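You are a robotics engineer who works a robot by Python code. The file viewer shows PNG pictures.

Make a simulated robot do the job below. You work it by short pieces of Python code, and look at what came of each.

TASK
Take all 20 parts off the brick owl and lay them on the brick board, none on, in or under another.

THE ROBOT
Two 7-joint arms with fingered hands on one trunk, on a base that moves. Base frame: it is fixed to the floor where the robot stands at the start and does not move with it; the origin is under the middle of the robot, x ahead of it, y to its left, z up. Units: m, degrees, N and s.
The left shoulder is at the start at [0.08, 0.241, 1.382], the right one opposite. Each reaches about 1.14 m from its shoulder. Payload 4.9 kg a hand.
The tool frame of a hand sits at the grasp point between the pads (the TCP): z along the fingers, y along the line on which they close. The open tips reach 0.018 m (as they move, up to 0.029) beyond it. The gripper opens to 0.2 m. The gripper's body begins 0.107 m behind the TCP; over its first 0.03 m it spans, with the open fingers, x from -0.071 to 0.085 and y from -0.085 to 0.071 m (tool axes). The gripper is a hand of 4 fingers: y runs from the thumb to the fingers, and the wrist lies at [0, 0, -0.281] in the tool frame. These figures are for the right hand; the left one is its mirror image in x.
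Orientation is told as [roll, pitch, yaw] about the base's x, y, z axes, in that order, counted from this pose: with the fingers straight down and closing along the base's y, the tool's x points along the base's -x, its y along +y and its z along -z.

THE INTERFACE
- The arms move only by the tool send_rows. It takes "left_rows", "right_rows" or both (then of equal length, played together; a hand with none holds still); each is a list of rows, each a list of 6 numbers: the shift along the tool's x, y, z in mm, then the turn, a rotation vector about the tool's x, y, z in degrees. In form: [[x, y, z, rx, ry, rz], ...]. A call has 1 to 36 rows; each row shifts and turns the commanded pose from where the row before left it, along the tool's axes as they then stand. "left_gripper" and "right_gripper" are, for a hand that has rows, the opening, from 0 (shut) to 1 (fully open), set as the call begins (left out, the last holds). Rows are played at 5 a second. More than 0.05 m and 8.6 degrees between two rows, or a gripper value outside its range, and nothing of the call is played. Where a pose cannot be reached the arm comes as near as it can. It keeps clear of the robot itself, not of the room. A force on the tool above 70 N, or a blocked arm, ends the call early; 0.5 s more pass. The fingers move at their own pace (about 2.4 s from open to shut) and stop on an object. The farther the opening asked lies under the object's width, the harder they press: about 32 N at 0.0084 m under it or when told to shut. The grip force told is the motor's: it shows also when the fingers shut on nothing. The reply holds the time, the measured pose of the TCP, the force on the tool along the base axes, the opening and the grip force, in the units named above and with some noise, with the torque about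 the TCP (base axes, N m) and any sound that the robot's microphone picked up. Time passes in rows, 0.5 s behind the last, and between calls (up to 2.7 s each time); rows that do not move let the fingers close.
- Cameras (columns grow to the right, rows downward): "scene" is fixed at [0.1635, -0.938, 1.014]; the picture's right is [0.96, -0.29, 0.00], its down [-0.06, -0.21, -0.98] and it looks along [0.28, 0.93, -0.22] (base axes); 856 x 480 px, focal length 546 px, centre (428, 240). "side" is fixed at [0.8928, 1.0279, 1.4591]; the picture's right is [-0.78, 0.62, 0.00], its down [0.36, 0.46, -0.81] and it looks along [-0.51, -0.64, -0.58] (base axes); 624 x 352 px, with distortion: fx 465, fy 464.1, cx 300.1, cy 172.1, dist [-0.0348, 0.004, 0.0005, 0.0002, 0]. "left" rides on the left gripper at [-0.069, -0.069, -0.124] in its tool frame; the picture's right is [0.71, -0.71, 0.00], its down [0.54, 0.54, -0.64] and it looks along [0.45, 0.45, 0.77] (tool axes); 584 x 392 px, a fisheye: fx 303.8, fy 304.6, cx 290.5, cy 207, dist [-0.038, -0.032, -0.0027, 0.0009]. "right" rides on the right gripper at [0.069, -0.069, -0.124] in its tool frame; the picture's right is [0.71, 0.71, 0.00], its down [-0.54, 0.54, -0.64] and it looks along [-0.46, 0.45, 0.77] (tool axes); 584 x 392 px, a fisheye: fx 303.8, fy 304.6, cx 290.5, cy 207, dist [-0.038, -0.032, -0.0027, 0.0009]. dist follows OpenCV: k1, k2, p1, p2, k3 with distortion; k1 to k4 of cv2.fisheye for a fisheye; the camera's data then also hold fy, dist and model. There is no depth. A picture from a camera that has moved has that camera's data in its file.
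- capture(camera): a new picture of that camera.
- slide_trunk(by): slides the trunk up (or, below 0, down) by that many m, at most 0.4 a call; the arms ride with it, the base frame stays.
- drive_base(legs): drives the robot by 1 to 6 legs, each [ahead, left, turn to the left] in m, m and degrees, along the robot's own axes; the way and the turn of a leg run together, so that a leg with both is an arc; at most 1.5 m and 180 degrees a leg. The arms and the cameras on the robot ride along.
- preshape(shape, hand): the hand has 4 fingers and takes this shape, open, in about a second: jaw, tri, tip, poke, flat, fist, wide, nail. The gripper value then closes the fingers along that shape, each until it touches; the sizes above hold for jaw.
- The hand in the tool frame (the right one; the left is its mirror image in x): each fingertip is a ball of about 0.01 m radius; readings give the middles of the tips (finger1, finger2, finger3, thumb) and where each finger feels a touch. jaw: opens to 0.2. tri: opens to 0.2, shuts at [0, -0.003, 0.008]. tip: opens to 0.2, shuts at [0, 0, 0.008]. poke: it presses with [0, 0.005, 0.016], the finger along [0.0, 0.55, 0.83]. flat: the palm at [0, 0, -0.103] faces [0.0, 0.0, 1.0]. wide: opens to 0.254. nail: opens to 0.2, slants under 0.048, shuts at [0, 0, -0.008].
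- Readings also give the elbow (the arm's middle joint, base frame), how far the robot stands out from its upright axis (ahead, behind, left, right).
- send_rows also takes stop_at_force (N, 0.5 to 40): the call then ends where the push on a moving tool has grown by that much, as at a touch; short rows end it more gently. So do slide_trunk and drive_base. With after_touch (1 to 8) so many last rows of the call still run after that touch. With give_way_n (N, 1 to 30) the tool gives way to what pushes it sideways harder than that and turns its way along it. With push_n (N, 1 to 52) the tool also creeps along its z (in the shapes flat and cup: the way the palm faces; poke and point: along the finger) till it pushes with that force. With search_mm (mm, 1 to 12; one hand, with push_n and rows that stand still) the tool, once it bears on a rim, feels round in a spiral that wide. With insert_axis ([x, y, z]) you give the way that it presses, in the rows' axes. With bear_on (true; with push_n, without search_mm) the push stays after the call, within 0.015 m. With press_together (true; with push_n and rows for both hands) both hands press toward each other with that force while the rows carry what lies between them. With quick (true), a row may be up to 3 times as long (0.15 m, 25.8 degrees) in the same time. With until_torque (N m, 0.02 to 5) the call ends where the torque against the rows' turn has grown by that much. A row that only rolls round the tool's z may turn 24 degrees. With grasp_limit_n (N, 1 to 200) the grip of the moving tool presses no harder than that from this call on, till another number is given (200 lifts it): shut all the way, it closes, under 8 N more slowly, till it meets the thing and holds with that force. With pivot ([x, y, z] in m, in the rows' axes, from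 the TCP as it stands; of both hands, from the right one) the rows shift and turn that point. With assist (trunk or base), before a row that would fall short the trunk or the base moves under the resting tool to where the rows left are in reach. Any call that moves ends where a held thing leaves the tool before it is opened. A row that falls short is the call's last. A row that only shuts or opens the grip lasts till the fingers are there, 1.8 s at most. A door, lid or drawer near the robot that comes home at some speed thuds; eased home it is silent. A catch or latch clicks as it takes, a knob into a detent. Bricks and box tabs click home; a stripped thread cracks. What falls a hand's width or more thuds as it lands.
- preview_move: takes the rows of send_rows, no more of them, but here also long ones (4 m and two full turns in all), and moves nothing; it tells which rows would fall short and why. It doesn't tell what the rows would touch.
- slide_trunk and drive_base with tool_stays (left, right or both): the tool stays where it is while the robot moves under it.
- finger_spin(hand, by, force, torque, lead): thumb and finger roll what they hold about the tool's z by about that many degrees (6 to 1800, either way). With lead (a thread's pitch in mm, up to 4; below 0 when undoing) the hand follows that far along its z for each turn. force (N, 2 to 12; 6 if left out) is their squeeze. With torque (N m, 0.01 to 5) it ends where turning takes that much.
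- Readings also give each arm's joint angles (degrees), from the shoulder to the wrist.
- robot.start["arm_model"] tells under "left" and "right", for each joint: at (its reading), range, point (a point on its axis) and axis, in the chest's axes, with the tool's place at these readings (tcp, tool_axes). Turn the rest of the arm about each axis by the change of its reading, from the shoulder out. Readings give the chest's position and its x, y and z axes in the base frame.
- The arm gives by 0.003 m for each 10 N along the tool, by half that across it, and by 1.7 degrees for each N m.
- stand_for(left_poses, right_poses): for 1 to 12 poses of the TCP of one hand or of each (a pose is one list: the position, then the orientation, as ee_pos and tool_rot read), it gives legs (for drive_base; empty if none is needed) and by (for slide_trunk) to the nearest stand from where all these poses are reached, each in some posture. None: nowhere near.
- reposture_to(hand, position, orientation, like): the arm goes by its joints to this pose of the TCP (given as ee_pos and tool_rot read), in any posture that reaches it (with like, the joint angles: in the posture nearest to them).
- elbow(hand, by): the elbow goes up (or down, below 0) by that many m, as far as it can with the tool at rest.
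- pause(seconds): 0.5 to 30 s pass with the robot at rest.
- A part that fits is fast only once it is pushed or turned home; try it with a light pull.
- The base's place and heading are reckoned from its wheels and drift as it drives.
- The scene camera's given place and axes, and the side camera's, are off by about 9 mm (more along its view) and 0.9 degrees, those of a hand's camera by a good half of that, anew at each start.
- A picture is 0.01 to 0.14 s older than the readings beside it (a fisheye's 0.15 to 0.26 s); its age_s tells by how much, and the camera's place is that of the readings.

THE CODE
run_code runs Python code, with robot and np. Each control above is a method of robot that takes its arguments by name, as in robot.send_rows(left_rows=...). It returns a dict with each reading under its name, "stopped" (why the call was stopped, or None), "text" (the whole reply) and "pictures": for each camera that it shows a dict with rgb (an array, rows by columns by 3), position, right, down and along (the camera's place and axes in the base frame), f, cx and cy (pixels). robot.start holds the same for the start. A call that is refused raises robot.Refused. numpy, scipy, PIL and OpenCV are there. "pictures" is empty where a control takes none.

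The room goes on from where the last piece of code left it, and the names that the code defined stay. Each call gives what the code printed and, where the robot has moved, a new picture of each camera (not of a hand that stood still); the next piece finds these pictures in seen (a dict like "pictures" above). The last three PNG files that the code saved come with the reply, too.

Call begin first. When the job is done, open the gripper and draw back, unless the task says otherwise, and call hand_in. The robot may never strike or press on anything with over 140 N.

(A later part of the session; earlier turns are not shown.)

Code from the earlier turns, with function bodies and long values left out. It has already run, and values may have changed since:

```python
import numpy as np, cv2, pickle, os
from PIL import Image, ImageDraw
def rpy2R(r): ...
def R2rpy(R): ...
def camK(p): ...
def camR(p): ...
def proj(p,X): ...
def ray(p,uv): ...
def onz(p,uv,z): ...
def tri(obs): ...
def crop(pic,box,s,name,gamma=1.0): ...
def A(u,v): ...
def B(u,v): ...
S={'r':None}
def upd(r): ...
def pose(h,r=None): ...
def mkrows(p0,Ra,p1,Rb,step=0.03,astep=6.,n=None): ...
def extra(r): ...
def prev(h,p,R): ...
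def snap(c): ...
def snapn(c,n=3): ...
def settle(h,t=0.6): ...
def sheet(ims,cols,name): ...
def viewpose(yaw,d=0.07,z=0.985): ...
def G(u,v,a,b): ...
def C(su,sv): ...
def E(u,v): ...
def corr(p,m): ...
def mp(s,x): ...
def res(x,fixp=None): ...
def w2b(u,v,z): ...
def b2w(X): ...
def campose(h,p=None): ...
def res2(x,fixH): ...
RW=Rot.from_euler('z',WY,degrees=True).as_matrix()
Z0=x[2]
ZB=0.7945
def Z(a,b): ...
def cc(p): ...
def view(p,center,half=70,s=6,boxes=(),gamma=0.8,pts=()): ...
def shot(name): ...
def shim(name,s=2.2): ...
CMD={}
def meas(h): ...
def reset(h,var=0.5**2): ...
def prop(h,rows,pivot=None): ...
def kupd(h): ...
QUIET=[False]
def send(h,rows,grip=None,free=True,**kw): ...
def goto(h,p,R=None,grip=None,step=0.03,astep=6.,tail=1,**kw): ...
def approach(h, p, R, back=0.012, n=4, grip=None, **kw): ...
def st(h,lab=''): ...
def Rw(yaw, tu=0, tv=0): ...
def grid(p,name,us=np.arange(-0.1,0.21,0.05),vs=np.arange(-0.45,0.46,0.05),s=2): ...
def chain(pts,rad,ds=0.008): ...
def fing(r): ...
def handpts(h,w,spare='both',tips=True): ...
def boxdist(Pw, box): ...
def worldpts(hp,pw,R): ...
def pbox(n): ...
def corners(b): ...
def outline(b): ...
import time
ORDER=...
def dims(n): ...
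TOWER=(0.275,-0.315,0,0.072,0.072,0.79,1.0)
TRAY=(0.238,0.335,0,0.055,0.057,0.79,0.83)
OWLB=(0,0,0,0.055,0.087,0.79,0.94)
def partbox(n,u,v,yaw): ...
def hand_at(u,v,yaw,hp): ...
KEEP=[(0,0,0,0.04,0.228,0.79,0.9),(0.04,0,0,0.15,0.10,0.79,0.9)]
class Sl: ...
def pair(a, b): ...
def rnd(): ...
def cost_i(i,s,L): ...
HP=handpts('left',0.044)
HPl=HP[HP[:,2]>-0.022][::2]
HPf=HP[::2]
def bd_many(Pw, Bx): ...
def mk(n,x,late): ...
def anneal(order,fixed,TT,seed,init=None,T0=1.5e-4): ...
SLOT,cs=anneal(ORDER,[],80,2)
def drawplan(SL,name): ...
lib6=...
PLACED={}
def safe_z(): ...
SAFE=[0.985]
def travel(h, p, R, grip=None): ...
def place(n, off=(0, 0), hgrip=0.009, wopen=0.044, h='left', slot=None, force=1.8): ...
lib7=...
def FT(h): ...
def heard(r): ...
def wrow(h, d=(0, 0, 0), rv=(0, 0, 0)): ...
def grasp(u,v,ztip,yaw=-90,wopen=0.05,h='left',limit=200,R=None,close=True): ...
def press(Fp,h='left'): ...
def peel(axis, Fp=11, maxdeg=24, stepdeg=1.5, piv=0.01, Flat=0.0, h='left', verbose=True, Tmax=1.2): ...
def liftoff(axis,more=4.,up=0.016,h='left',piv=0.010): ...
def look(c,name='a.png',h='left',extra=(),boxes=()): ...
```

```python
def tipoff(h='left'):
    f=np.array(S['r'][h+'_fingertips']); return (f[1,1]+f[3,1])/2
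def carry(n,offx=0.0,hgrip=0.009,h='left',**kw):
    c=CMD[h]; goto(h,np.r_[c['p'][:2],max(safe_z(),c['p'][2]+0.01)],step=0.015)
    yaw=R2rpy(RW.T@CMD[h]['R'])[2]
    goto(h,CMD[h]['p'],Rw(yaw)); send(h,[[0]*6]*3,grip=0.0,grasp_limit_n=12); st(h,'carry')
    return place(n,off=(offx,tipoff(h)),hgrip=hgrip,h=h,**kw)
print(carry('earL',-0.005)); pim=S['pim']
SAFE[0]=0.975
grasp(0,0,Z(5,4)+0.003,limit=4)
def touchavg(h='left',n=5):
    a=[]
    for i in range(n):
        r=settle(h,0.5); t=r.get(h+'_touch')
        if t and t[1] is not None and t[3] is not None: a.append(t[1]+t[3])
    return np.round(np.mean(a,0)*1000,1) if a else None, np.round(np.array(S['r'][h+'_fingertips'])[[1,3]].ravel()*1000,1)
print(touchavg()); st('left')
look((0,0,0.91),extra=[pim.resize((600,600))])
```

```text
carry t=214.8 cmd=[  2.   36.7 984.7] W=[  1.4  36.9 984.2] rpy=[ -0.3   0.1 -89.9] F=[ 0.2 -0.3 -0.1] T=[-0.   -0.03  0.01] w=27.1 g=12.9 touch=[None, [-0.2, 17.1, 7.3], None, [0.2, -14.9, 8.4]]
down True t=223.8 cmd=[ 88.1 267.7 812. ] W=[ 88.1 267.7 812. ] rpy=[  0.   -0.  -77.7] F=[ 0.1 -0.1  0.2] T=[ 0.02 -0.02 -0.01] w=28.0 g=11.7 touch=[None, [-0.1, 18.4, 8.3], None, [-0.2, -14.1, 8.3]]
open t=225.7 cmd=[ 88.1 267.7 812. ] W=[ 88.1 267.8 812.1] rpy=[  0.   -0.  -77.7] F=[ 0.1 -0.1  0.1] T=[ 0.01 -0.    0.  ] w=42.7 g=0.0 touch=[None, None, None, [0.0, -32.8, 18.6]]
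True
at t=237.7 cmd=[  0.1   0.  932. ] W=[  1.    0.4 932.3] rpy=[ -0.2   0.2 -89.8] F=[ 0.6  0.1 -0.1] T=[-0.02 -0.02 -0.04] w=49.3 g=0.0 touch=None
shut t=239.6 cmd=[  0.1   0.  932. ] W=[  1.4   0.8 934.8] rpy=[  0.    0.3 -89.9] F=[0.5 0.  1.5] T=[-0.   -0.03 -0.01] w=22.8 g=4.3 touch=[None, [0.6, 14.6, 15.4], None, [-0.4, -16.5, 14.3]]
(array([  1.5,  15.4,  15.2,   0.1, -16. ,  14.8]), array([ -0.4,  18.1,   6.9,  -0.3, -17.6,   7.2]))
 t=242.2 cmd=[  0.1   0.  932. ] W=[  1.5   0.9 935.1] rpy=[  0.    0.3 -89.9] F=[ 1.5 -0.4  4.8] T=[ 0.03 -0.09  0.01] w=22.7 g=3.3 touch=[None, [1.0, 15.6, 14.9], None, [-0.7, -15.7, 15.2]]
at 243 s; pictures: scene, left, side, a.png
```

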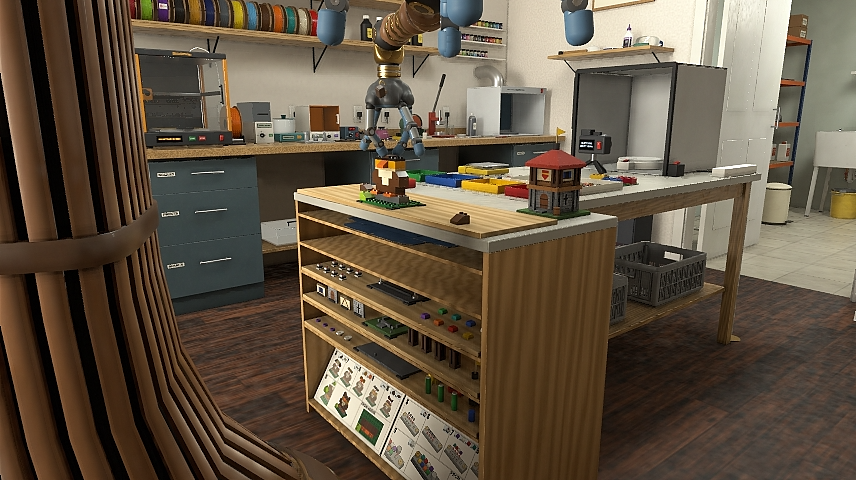

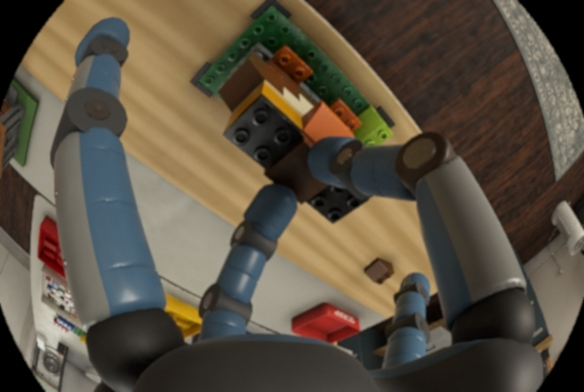

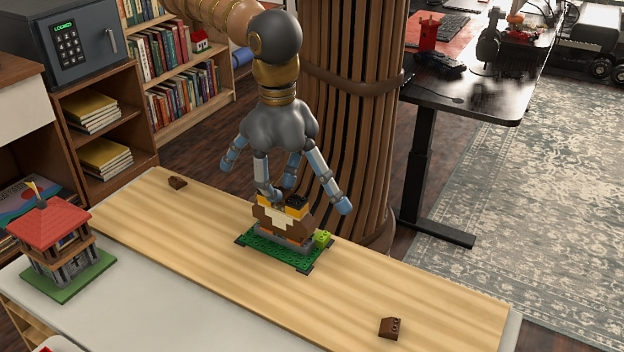

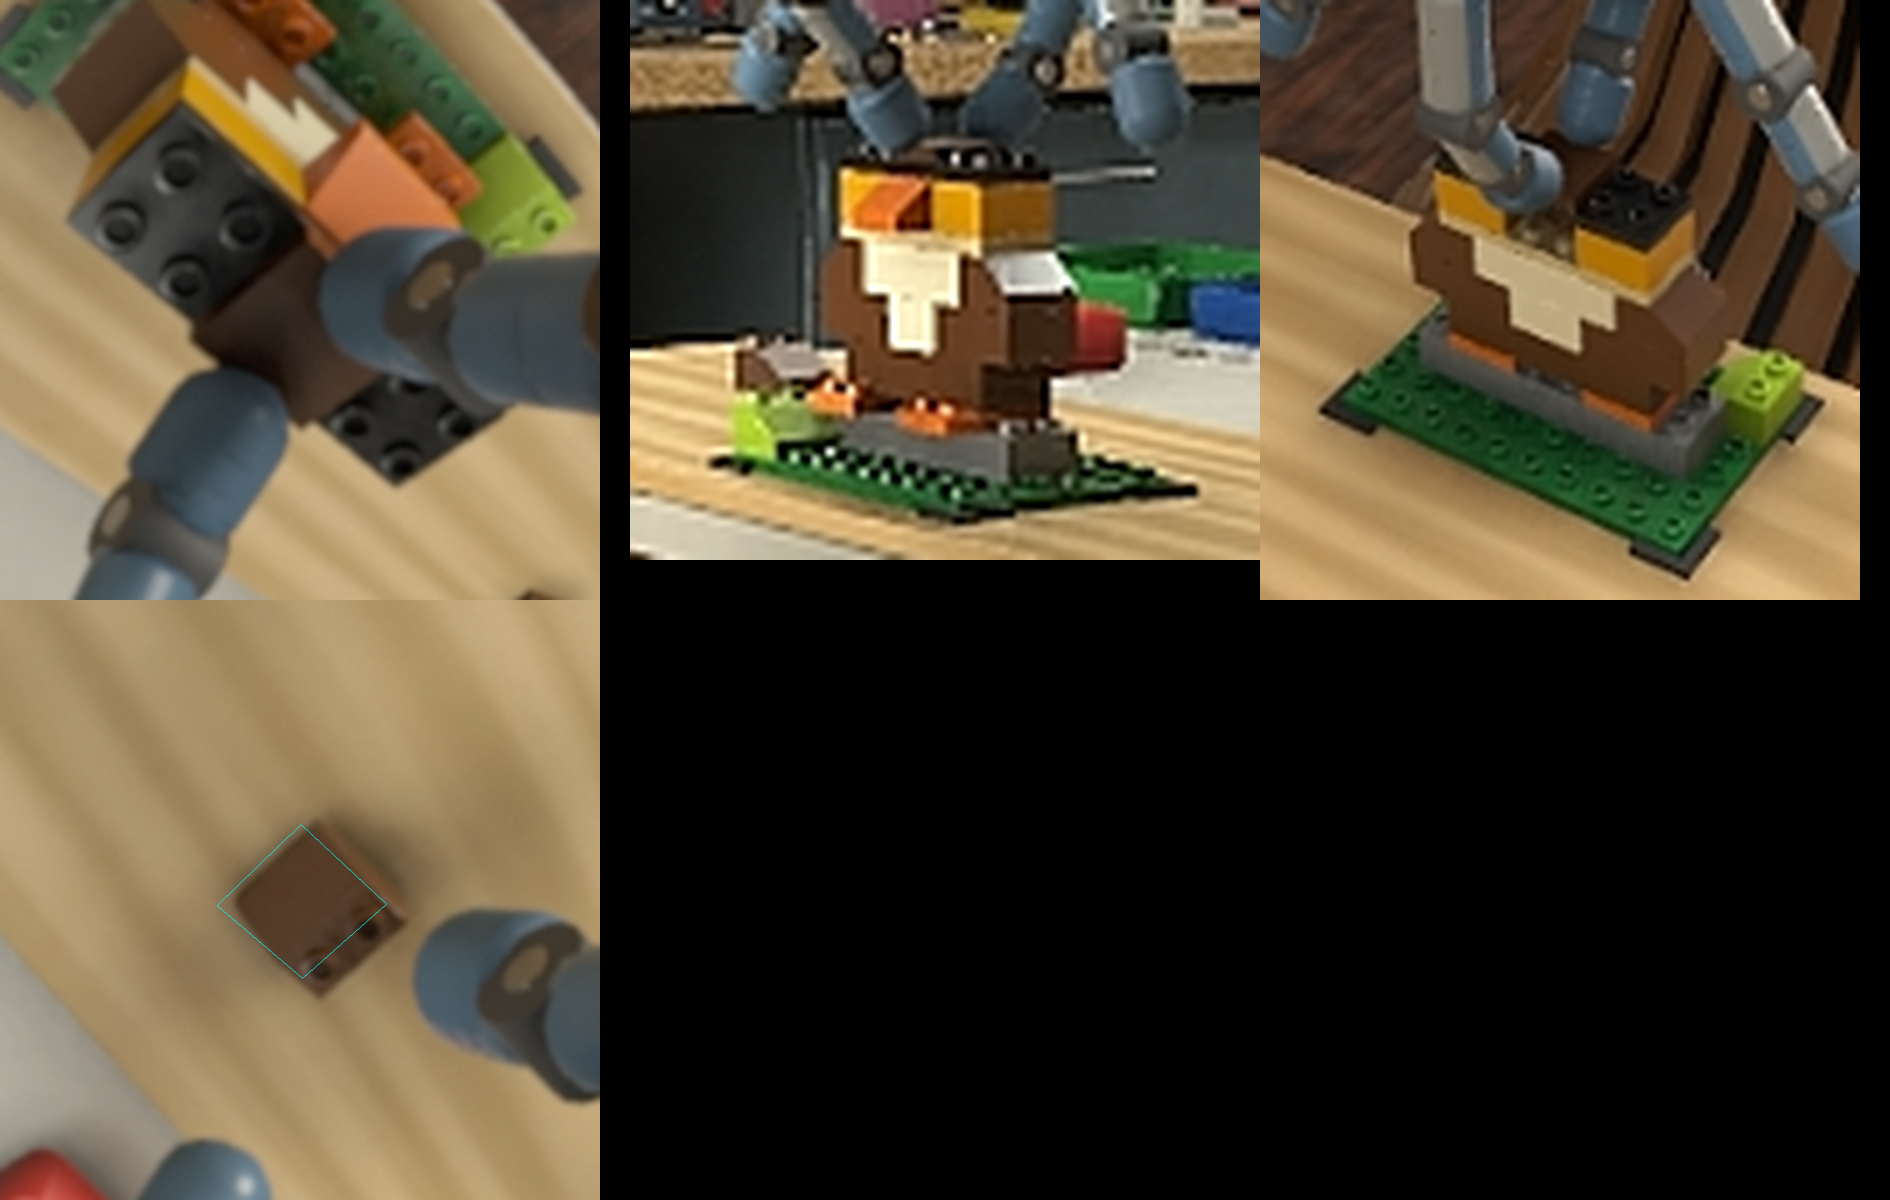

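```python
send('left',[[0]*6]*3,grip=0.25,free=False)
DZ=-0.0006
def regrasp(u,v,ztip,R,h='left',limit=200):
    p=w2b(u,v,ztip)-R[:,2]*0.0072
    goto(h,p-R[:,2]*0.008,R,step=0.01)
    r=approach(h,p,R,back=0.008,n=4); st(h,'at')
    send(h,[[0]*6]*3,grip=0.0,grasp_limit_n=limit,free=False); st(h,'shut')
regrasp(0,0,Z(5,3)+DZ+0.0042,Rw(-90,0,-2.5))
print(touchavg(n=3)); look((0,0,0.91))
```

```text
at t=247.9 cmd=[ -0.3   0.  925.4] W=[  0.4   0.2 925.8] rpy=[  2.6   0.1 -89.9] F=[-0.1 -0.1 -0.4] T=[-0.    0.02  0.04] w=49.8 g=0.1 touch=None
shut t=250.0 cmd=[ -0.3   0.  925.4] W=[  0.3   0.2 925.3] rpy=[  2.6   0.2 -89.8] F=[-0.  -0.1  0. ] T=[0.01 0.01 0.  ] w=27.6 g=31.8 touch=[None, [-0.2, 16.9, 7.2], None, [0.0, -15.8, 7.5]]
(array([  0.2,  17.1,   7.2,   0.1, -15.4,   7.9]), array([  0.2,  22.4,   8. ,   0.1, -20.8,   6.8]))
at 252 s; pictures: scene, left, side, a.png
```

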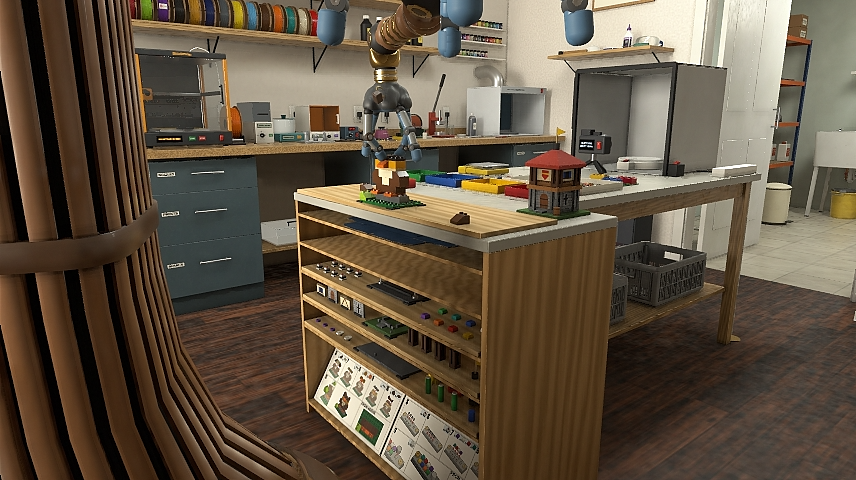

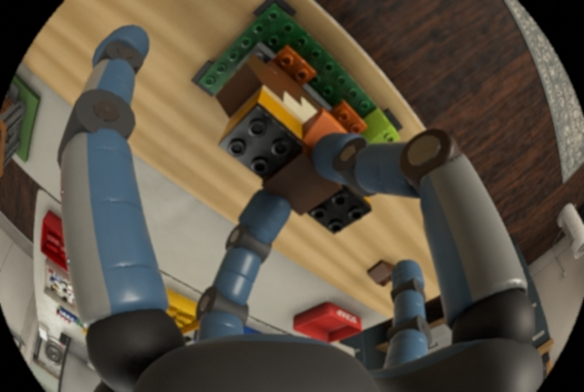

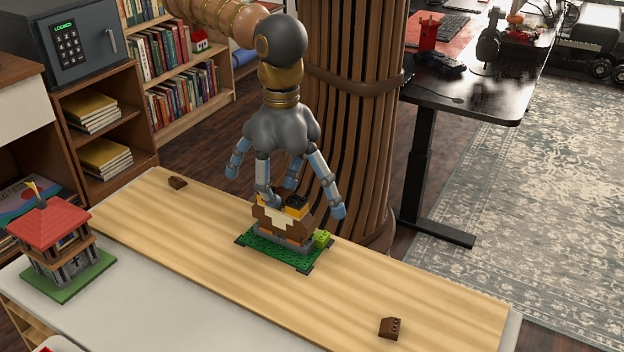

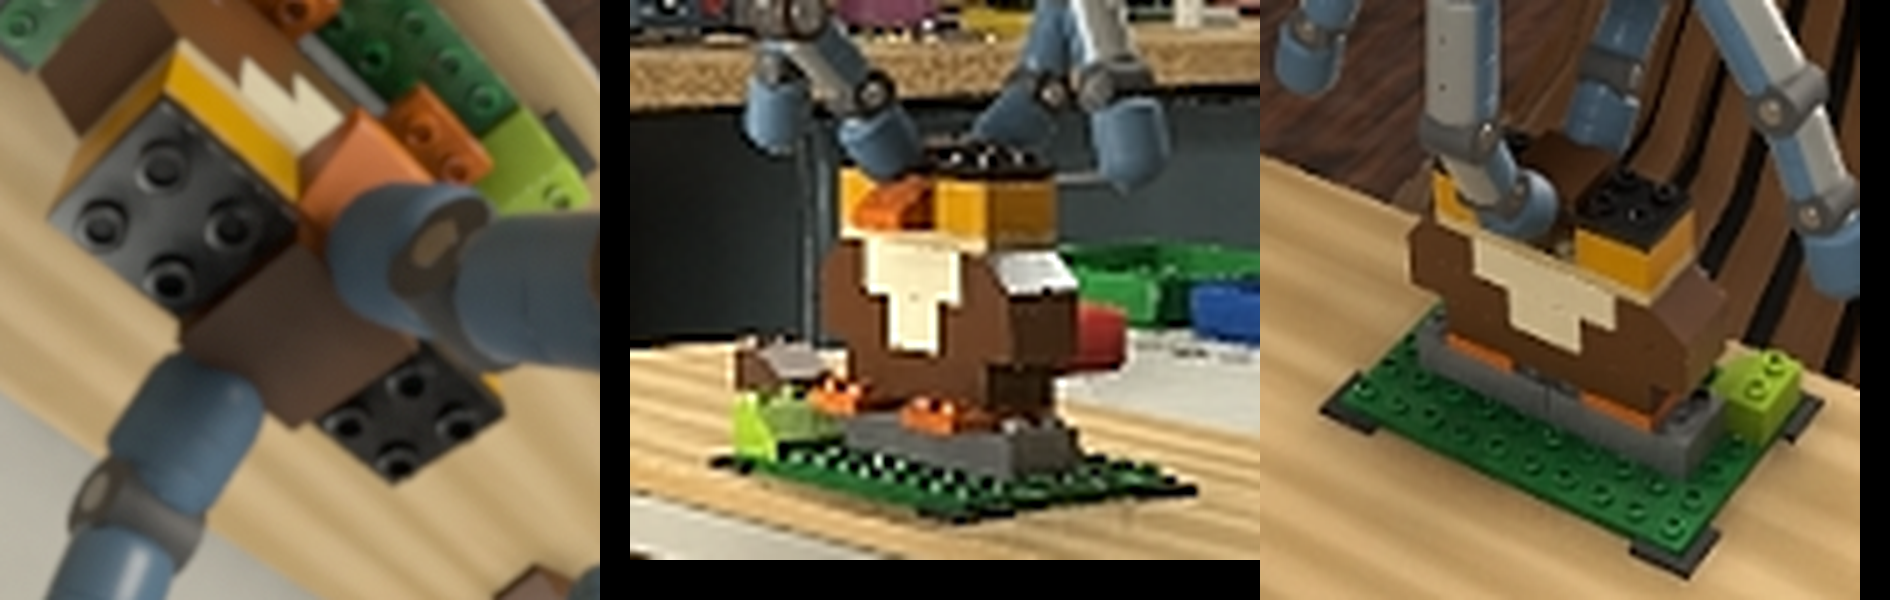

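```python
press(8); ok,a=peel((0,1,0),Fp=8,Flat=1.0,maxdeg=18)
if ok: liftoff((0,1,0))
look((0,0,0.91))
```

```text
pressed t=254.1 cmd=[ -0.3   0.  919.9] W=[  0.9  -0.2 924.6] rpy=[  2.6   0.1 -89.8] F=[-0.7 -1.   8. ] T=[0.01 0.07 0.06] w=27.6 g=31.8 touch=[None, [0.4, 17.3, 8.0], None, [-0.3, -15.0, 8.1]]
  a=1.5 F=[ 1.7 -0.7  8.7] T=0.05 w=27.9 W=[  0.6  -0.5 924.2] t2=[ 0.1 17.   6.7] th=[ -0.2 -14.4   6.7] [] 
  a=3.0 F=[ 2.  -1.5  6.2] T=0.11 w=28.0 W=[  1.1  -0.2 924.5] t2=[ 0.2 16.3  7.9] th=[ -0.5 -15.6   7.4] [] 
  a=4.5 F=[ 1.9 -0.8  7.5] T=0.14 w=27.9 W=[  0.9   0.3 923.2] t2=[ 0.1 15.5  6.6] th=[ -0.3 -15.4   7. ] [] 
  a=6.0 F=[ 1.  -0.9  7.2] T=0.13 w=28.2 W=[  1.8  -0.3 924. ] t2=[ 0.1 14.5  5.6] th=[  0.1 -15.9   7.3] [] 
  a=7.5 F=[ 2.9 -1.2  5.9] T=0.18 w=28.5 W=[  2.4  -0.1 923.8] t2=[ 0.  14.7  5.8] th=[ -0.5 -15.9   6.4] [] 
  a=9.0 F=[ 2.8 -0.   5.8] T=0.31 w=28.4 W=[  2.   -0.7 923.6] t2=[-0.2 15.   6.4] th=[ -0.2 -15.4   6.7] [] 
  a=10.5 F=[ 0.7 -0.3  5.9] T=0.23 w=28.7 W=[  3.1  -0.  923.3] t2=[ 0.  14.1  5.5] th=[ -0.7 -16.5   6.6] [] 
  a=12.0 F=[ 0.6 -0.1  5.8] T=0.25 w=28.7 W=[  3.3  -0.2 923.3] t2=[ 0.4 14.5  6.3] th=[  0.4 -15.8   7. ] ['heard: pop'] 
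  lift Fz [np.float64(3.6), np.float64(1.3), np.float64(-1.2), np.float64(-1.7), np.float64(-1.4), np.float64(-1.7), np.float64(-2.1), np.float64(-1.6)]
lifted t=267.4 cmd=[  2.5   0.  938.1] W=[  2.4  -0.  937.5] rpy=[-13.7   0.  -90.1] F=[-0.1 -0.2 -1.6] T=[ 0.01 -0.   -0.03] w=28.5 g=32.3 touch=[None, [0.0, 17.4, 7.0], None, [-0.8, -13.4, 5.7]]
at 268 s; pictures: scene, left, side, a.png
```

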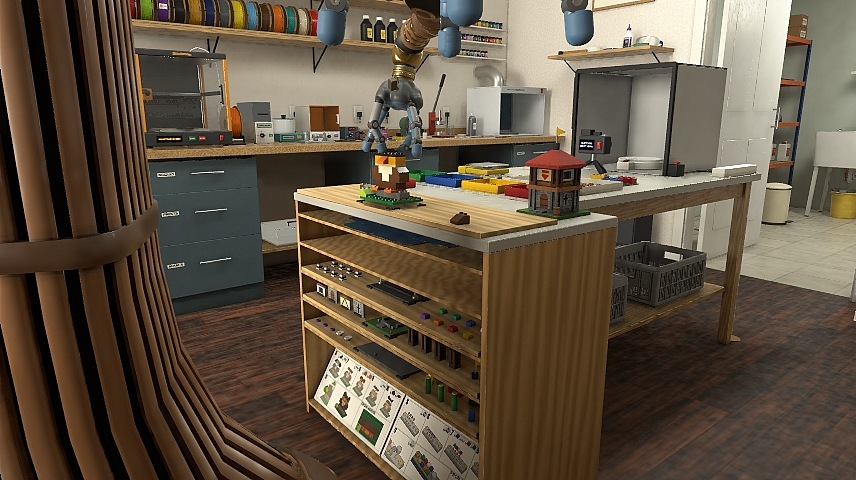

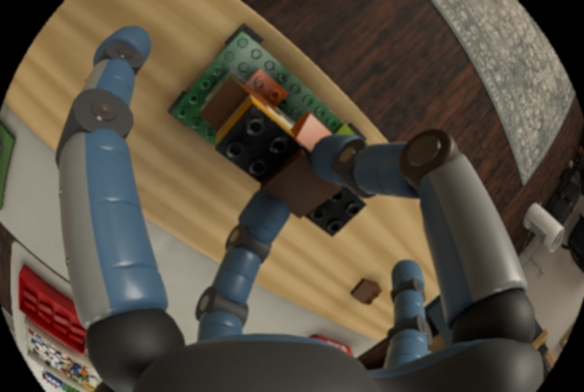

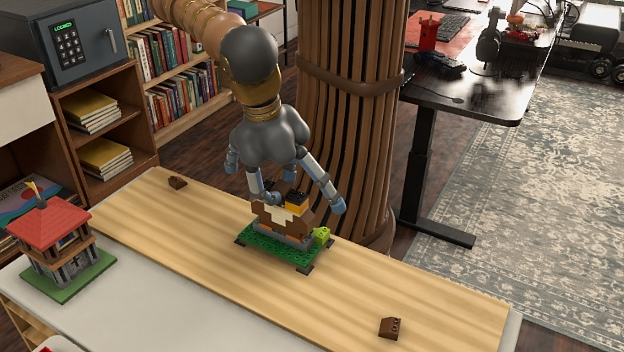

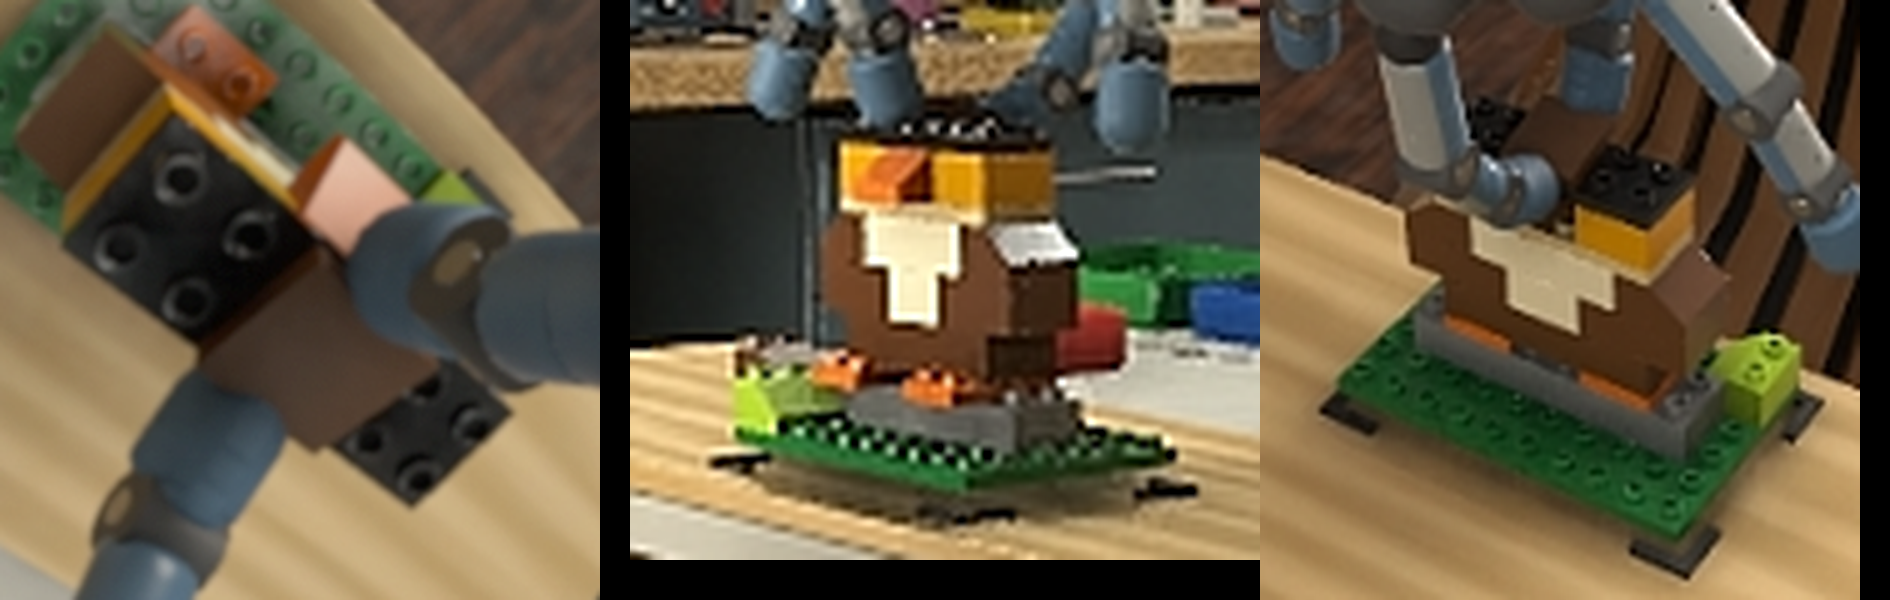

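```python
for i in range(10):
    r=send('left',[wrow('left',(0,0,-1.5))]+[[0]*6]*2,free=False); F,T=FT('left'); print(np.round(F,1),np.round(T,2),np.round(b2w(meas('left')[0])*1000,1),heard(r))
    if F[2]>2: break
st('left'); look((0,0,0.91))
```

```text
[0.3 0.1 0.5] [-0.02  0.02  0.01] [  1.7  -0.1 936.8] []
[0.2 0.  0.1] [ 0.01  0.01 -0.01] [  2.6   0.5 935.5] []
[0.  0.  0.1] [-0.    0.02  0.  ] [  2.    0.  934.1] []
[ 0.4 -0.5  2.1] [ 0.01 -0.04 -0.01] [  2.8   0.9 933.5] []
 t=271.0 cmd=[  2.5   0.  932.1] W=[  2.8   0.9 933.5] rpy=[-13.6   0.1 -90.2] F=[ 0.4 -0.5  2.1] T=[ 0.01 -0.04 -0.01] w=28.5 g=31.7 touch=[None, [0.0, 16.5, 7.7], None, [0.2, -15.5, 6.7]]
at 272 s; pictures: scene, left, side, a.png
```

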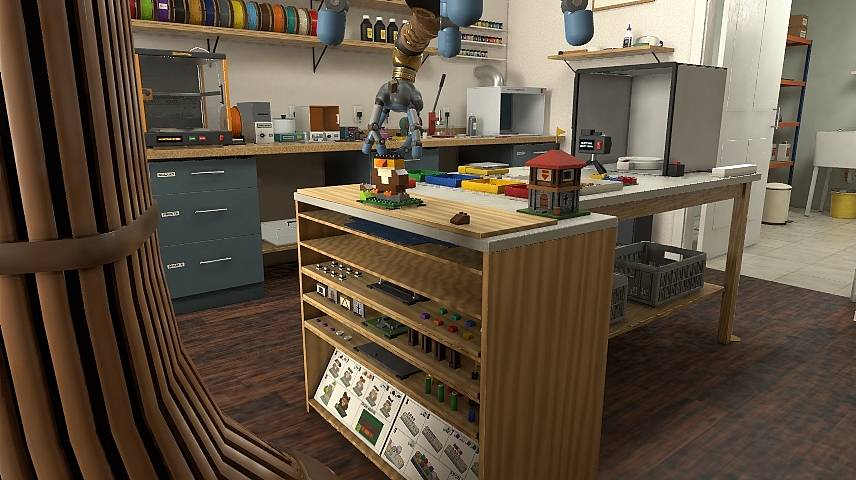

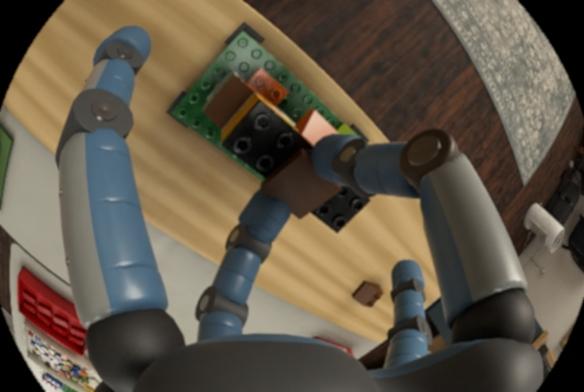

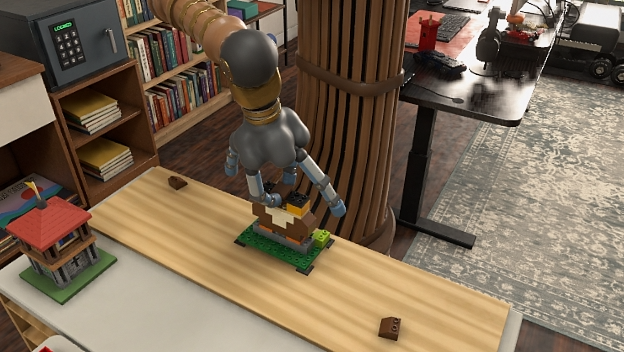

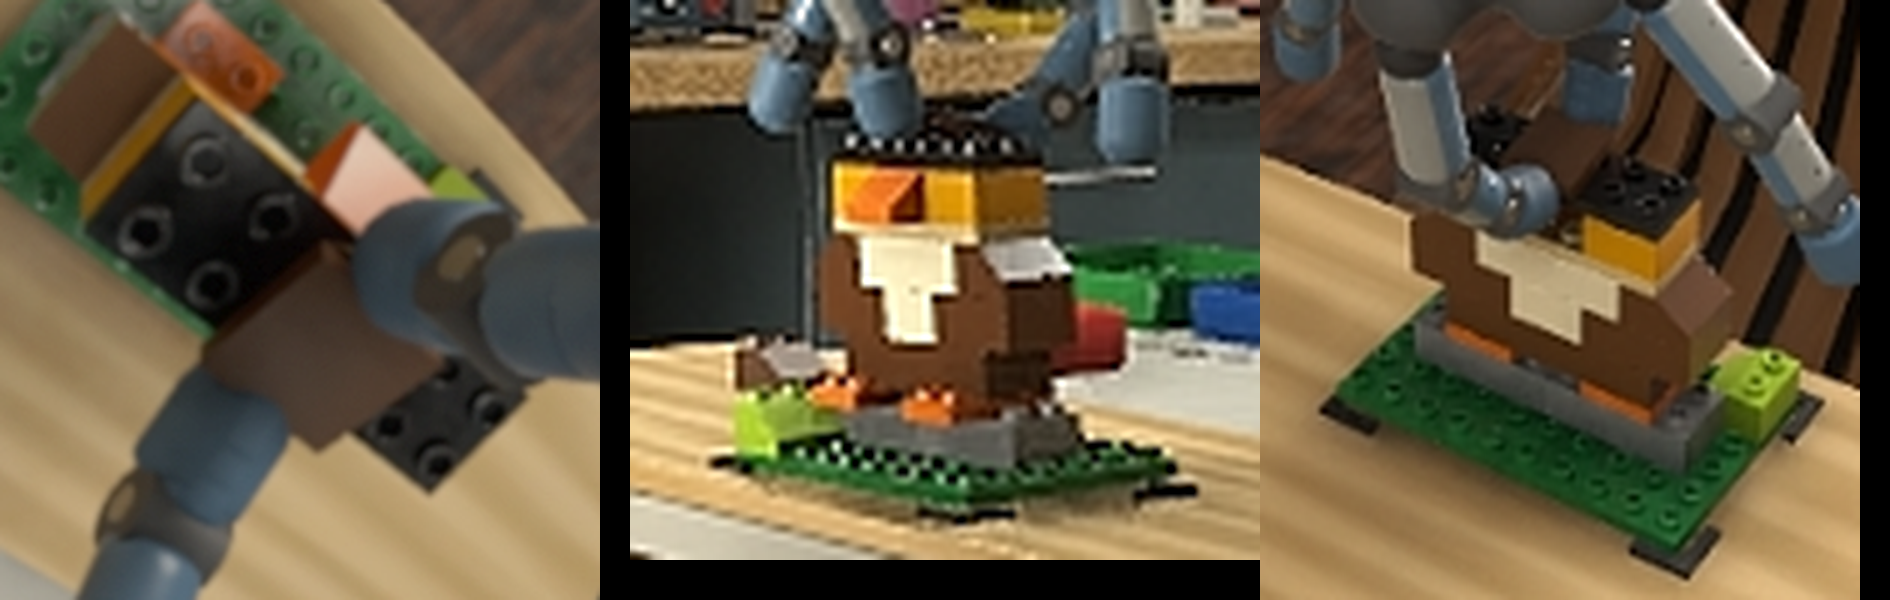

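```python
for i in range(5):
    r=send('left',[wrow('left',(0,0,2))]+[[0]*6]*4,free=False); F,T=FT('left'); print(np.round(F,1),np.round(T,2),np.round(b2w(meas('left')[0])*1000,1),heard(r))
    if F[2]<-1.0: break
st('left'); look((0,0,0.91))
```

```text
[-0.1 -0.1  0.1] [-0.   -0.01  0.  ] [  2.5  -0.5 932.7] []
[0.2 0.  0. ] [-0.02  0.03 -0.03] [  1.9  -0.2 935.8] []
[-0.2 -0.2  0.3] [-0.02 -0.02  0.  ] [  2.7  -0.2 938.7] []
[-0.   0.2  0. ] [ 0.01 -0.   -0.02] [  2.2  -0.  939.9] []
[-0.2  0.   0.1] [ 0.01 -0.03 -0.02] [  1.9   0.5 942.4] []
 t=277.0 cmd=[  2.5   0.  942.1] W=[  1.9   0.5 942.4] rpy=[-13.7   0.1 -90.1] F=[-0.2  0.   0.1] T=[ 0.01 -0.03 -0.02] w=28.5 g=32.7 touch=[None, [-0.5, 15.9, 6.2], None, [0.3, -16.3, 7.4]]
at 278 s; pictures: scene, left, side, a.png
```

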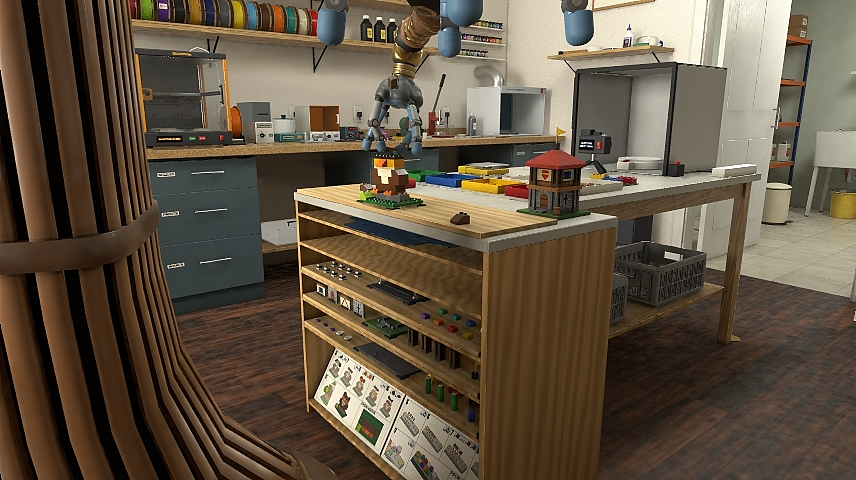

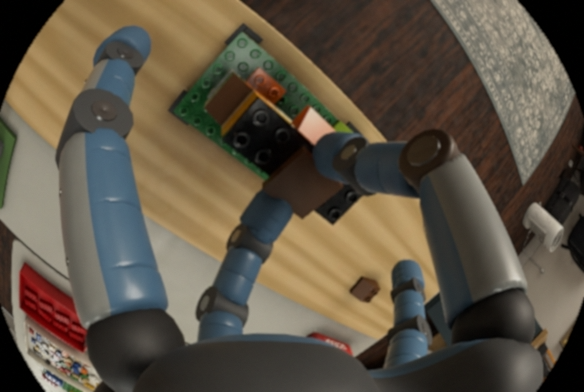

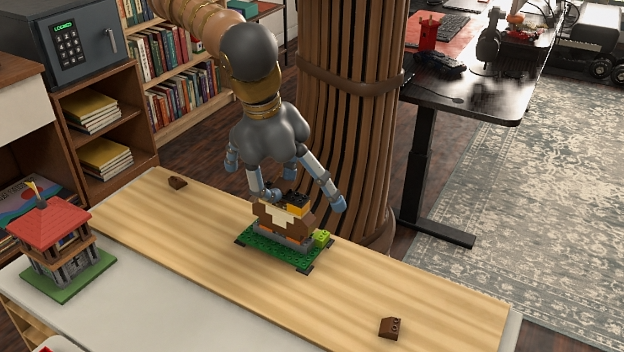

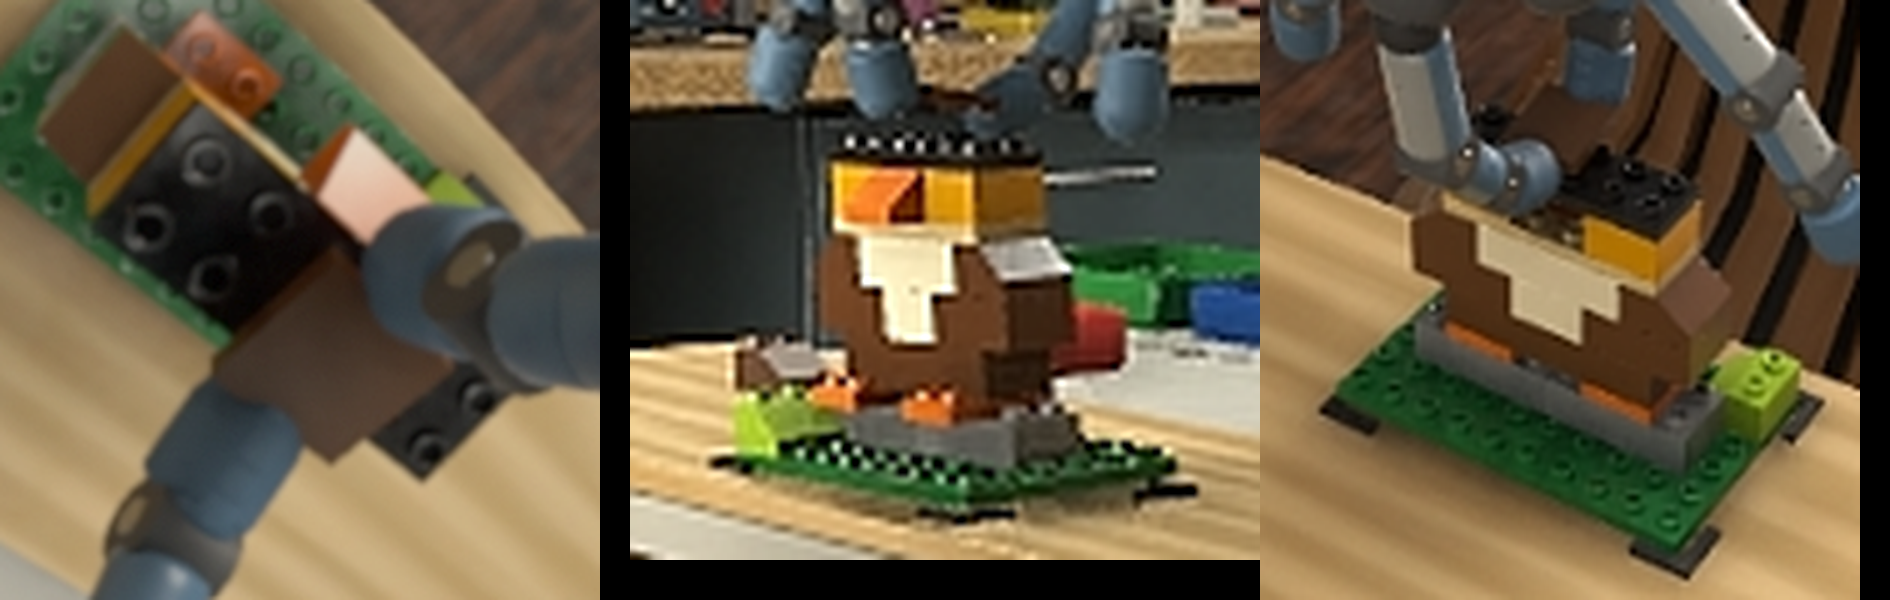

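```python
print(carry('tile',0.0,hgrip=0.004)); pim=S['pim']
travel('left',w2b(-0.02,-0.03,1.0),Rw(-90),grip=0.6); settle('left'); q1=snapn('left')
travel('left',w2b(0.03,-0.02,1.0),Rw(0)); settle('left'); q2=snapn('left')
bx=[(-3,3,-5,5,Z0,Z0),(-1,1,-3,3,Z(5,3),Z(5,3))]
sheet([view(q1,w2b(0,0,0.85),90,5,bx),view(q2,w2b(0,0,0.85),90,5,bx)],2,'a.png'); pim.save('b.png')
```

```text
carry t=280.8 cmd=[  2.3   0.3 975. ] W=[  2.4   1.2 975.1] rpy=[ -0.4   0.  -90.2] F=[ 0.2 -0.1  0. ] T=[0.05 0.01 0.02] w=27.4 g=12.8 touch=[None, [-0.4, 15.3, 7.2], None, [-0.2, -14.8, 8.3]]
down True t=290.6 cmd=[ -34.9 -377.1  810.4] W=[ -34.9 -377.1  810.4] rpy=[  0.    0.  -83.4] F=[-0.7  0.1  0.4] T=[ 0.02  0.   -0.01] w=27.7 g=12.2 touch=[None, [-0.3, 17.4, 7.1], None, [0.3, -15.3, 8.1]]
open t=292.5 cmd=[ -34.9 -377.1  810.4] W=[ -34.9 -377.   810.3] rpy=[  0.    0.  -83.4] F=[-0.1 -0.   0.3] T=[-0.01 -0.01  0.01] w=46.0 g=4.1 touch=None
  EXTRA: ['stopped in row 2 (left hand): the held thing left the tool; the commanded pose is now the measured one']
True
at 304 s; pictures: scene, left, side, a.png, b.png
```

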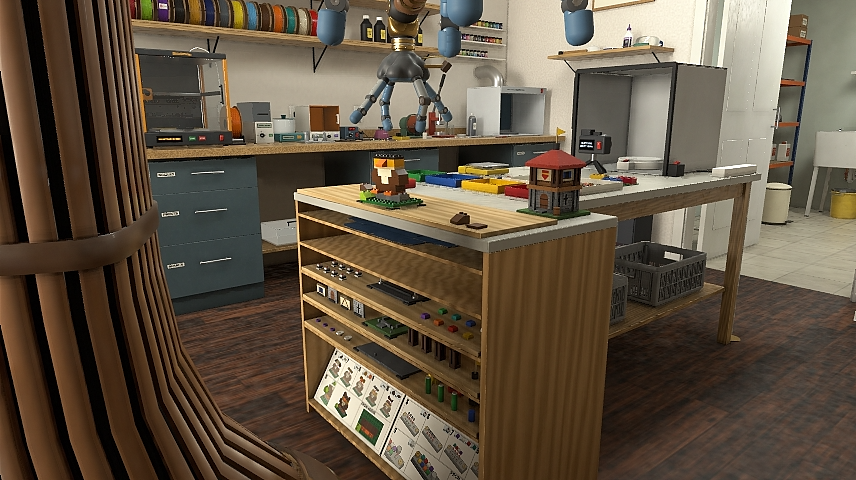

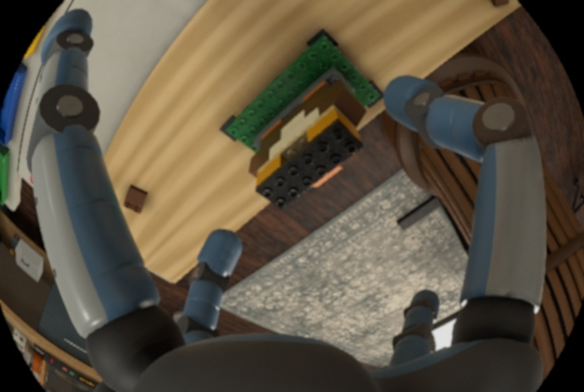

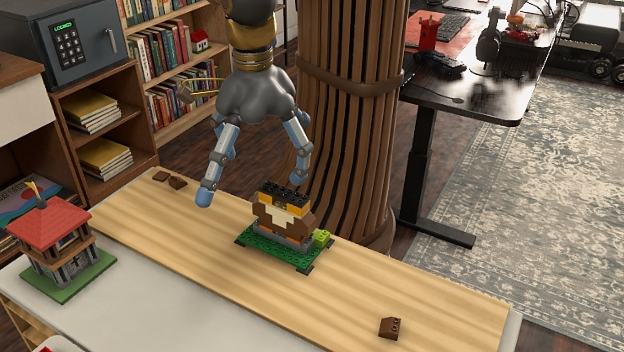

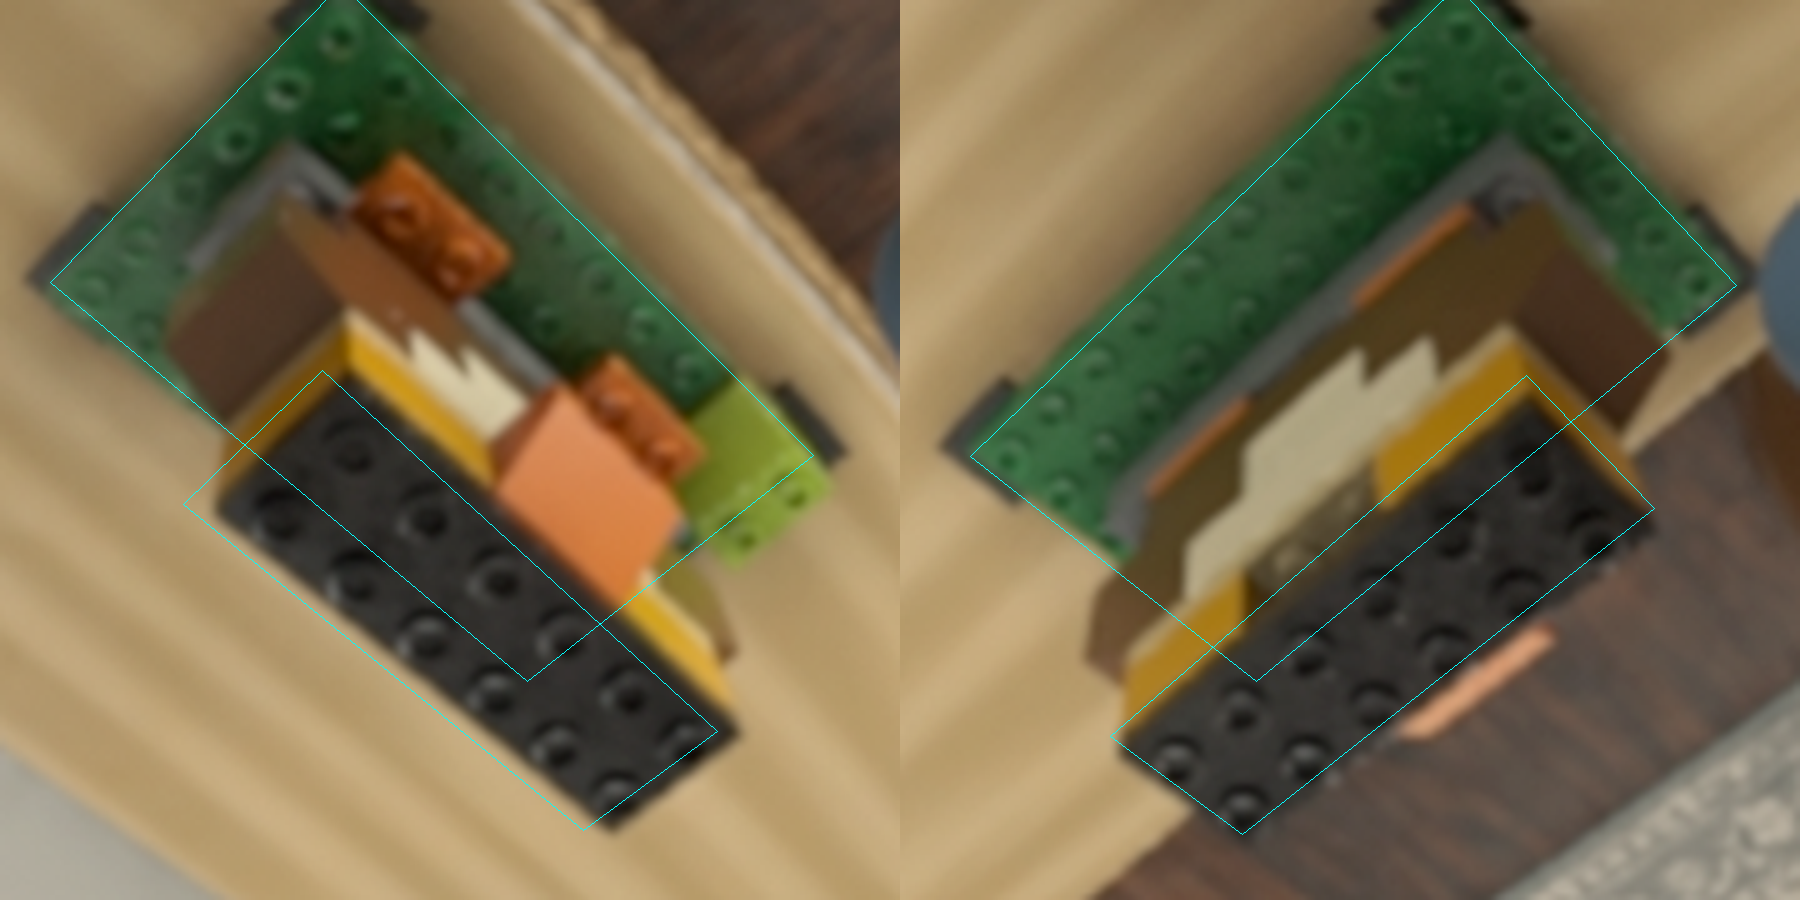

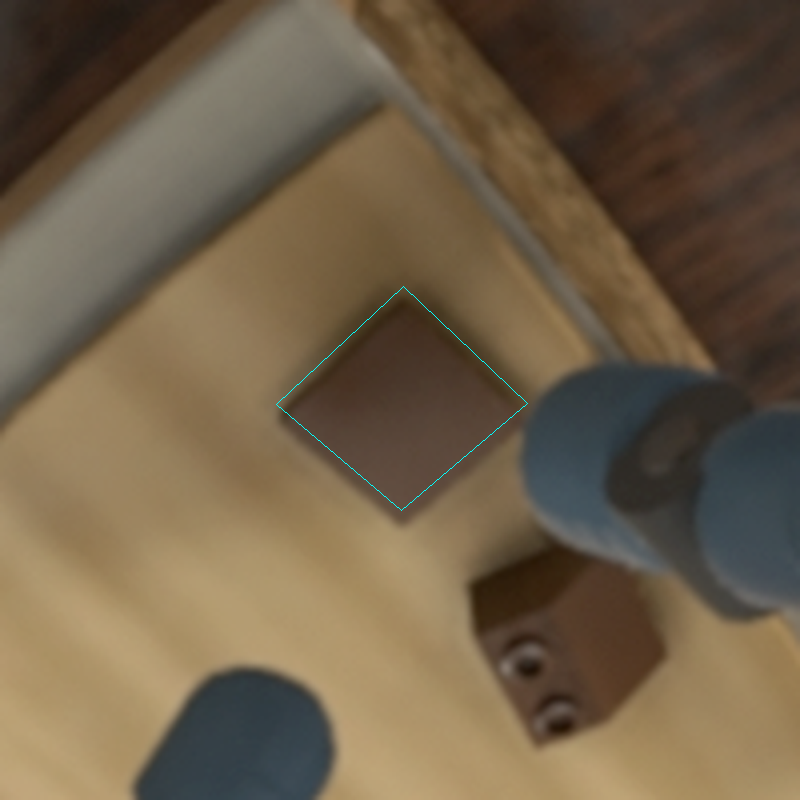

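```python
def nudge(axis,start,end,ztip,wopen,other=0.0,h='left',stepmm=1.5,Fmax=1.8):
    # push with one pinch finger; start/end: where that finger's pad face is (mm, work frame) along the axis
    k=0 if axis=='u' else 1; R=Rw(-90) if k==0 else Rw(0); sg=np.sign(end-start)
    def P(f):
        q=[other,other]; q[k]=(f/1000+sg*(wopen/2+0.001)); return w2b(q[0],q[1],ztip+0.008)
    travel(h,P(start),R,grip=wopen/0.2); goto(h,P(start)+[0,0,0.05],R,step=0.02)
    r=approach(h,P(start),R,back=0.04,n=2,stop_at_force=3)
    if r['stopped']: st(h); return
    f=start
    while (end-f)*sg>0.01:
        f+=sg*min(stepmm,abs(end-f)); r=goto(h,P(f),R,tail=2,free=False); F,T=FT(h); t=r.get(h+'_touch')
        print('  ',round(f,1),np.round(F,1),bool(t),heard(r))
        if abs(F[k])>Fmax: break
    goto(h,P(f-sg*5),R); goto(h,P(f-sg*5)+[0,0,0.05],R,step=0.015)
nudge('u',24,15.5,0.835,0.10)
nudge('v',-71,-63.5,0.854,0.148)
travel('left',w2b(0.03,-0.02,1.0),Rw(0)); look((0,0,0.85),boxes=bx)
```

```text
22.5 [ 0.1  0.2 -0.2] False []
   21.0 [ 0.4 -0.2  0.2] False []
   19.5 [ 0.  -0.1 -0.4] False []
   18.0 [0.2 0.  0.2] False []
   16.5 [ 0.2 -0.3  0. ] False []
   15.5 [ 0.7 -0.1  0.1] True []
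   -69.5 [ 0.  -0.2  0.1] False []
   -68.0 [-0.1  0.1 -0.3] False []
   -66.5 [ 0.2 -0.2  0.1] False []
   -65.0 [-0.  -0.1 -0.1] False []
   -63.5 [ 0.  -0.1 -0.2] False []
at 336 s; pictures: scene, left, side, a.png
```

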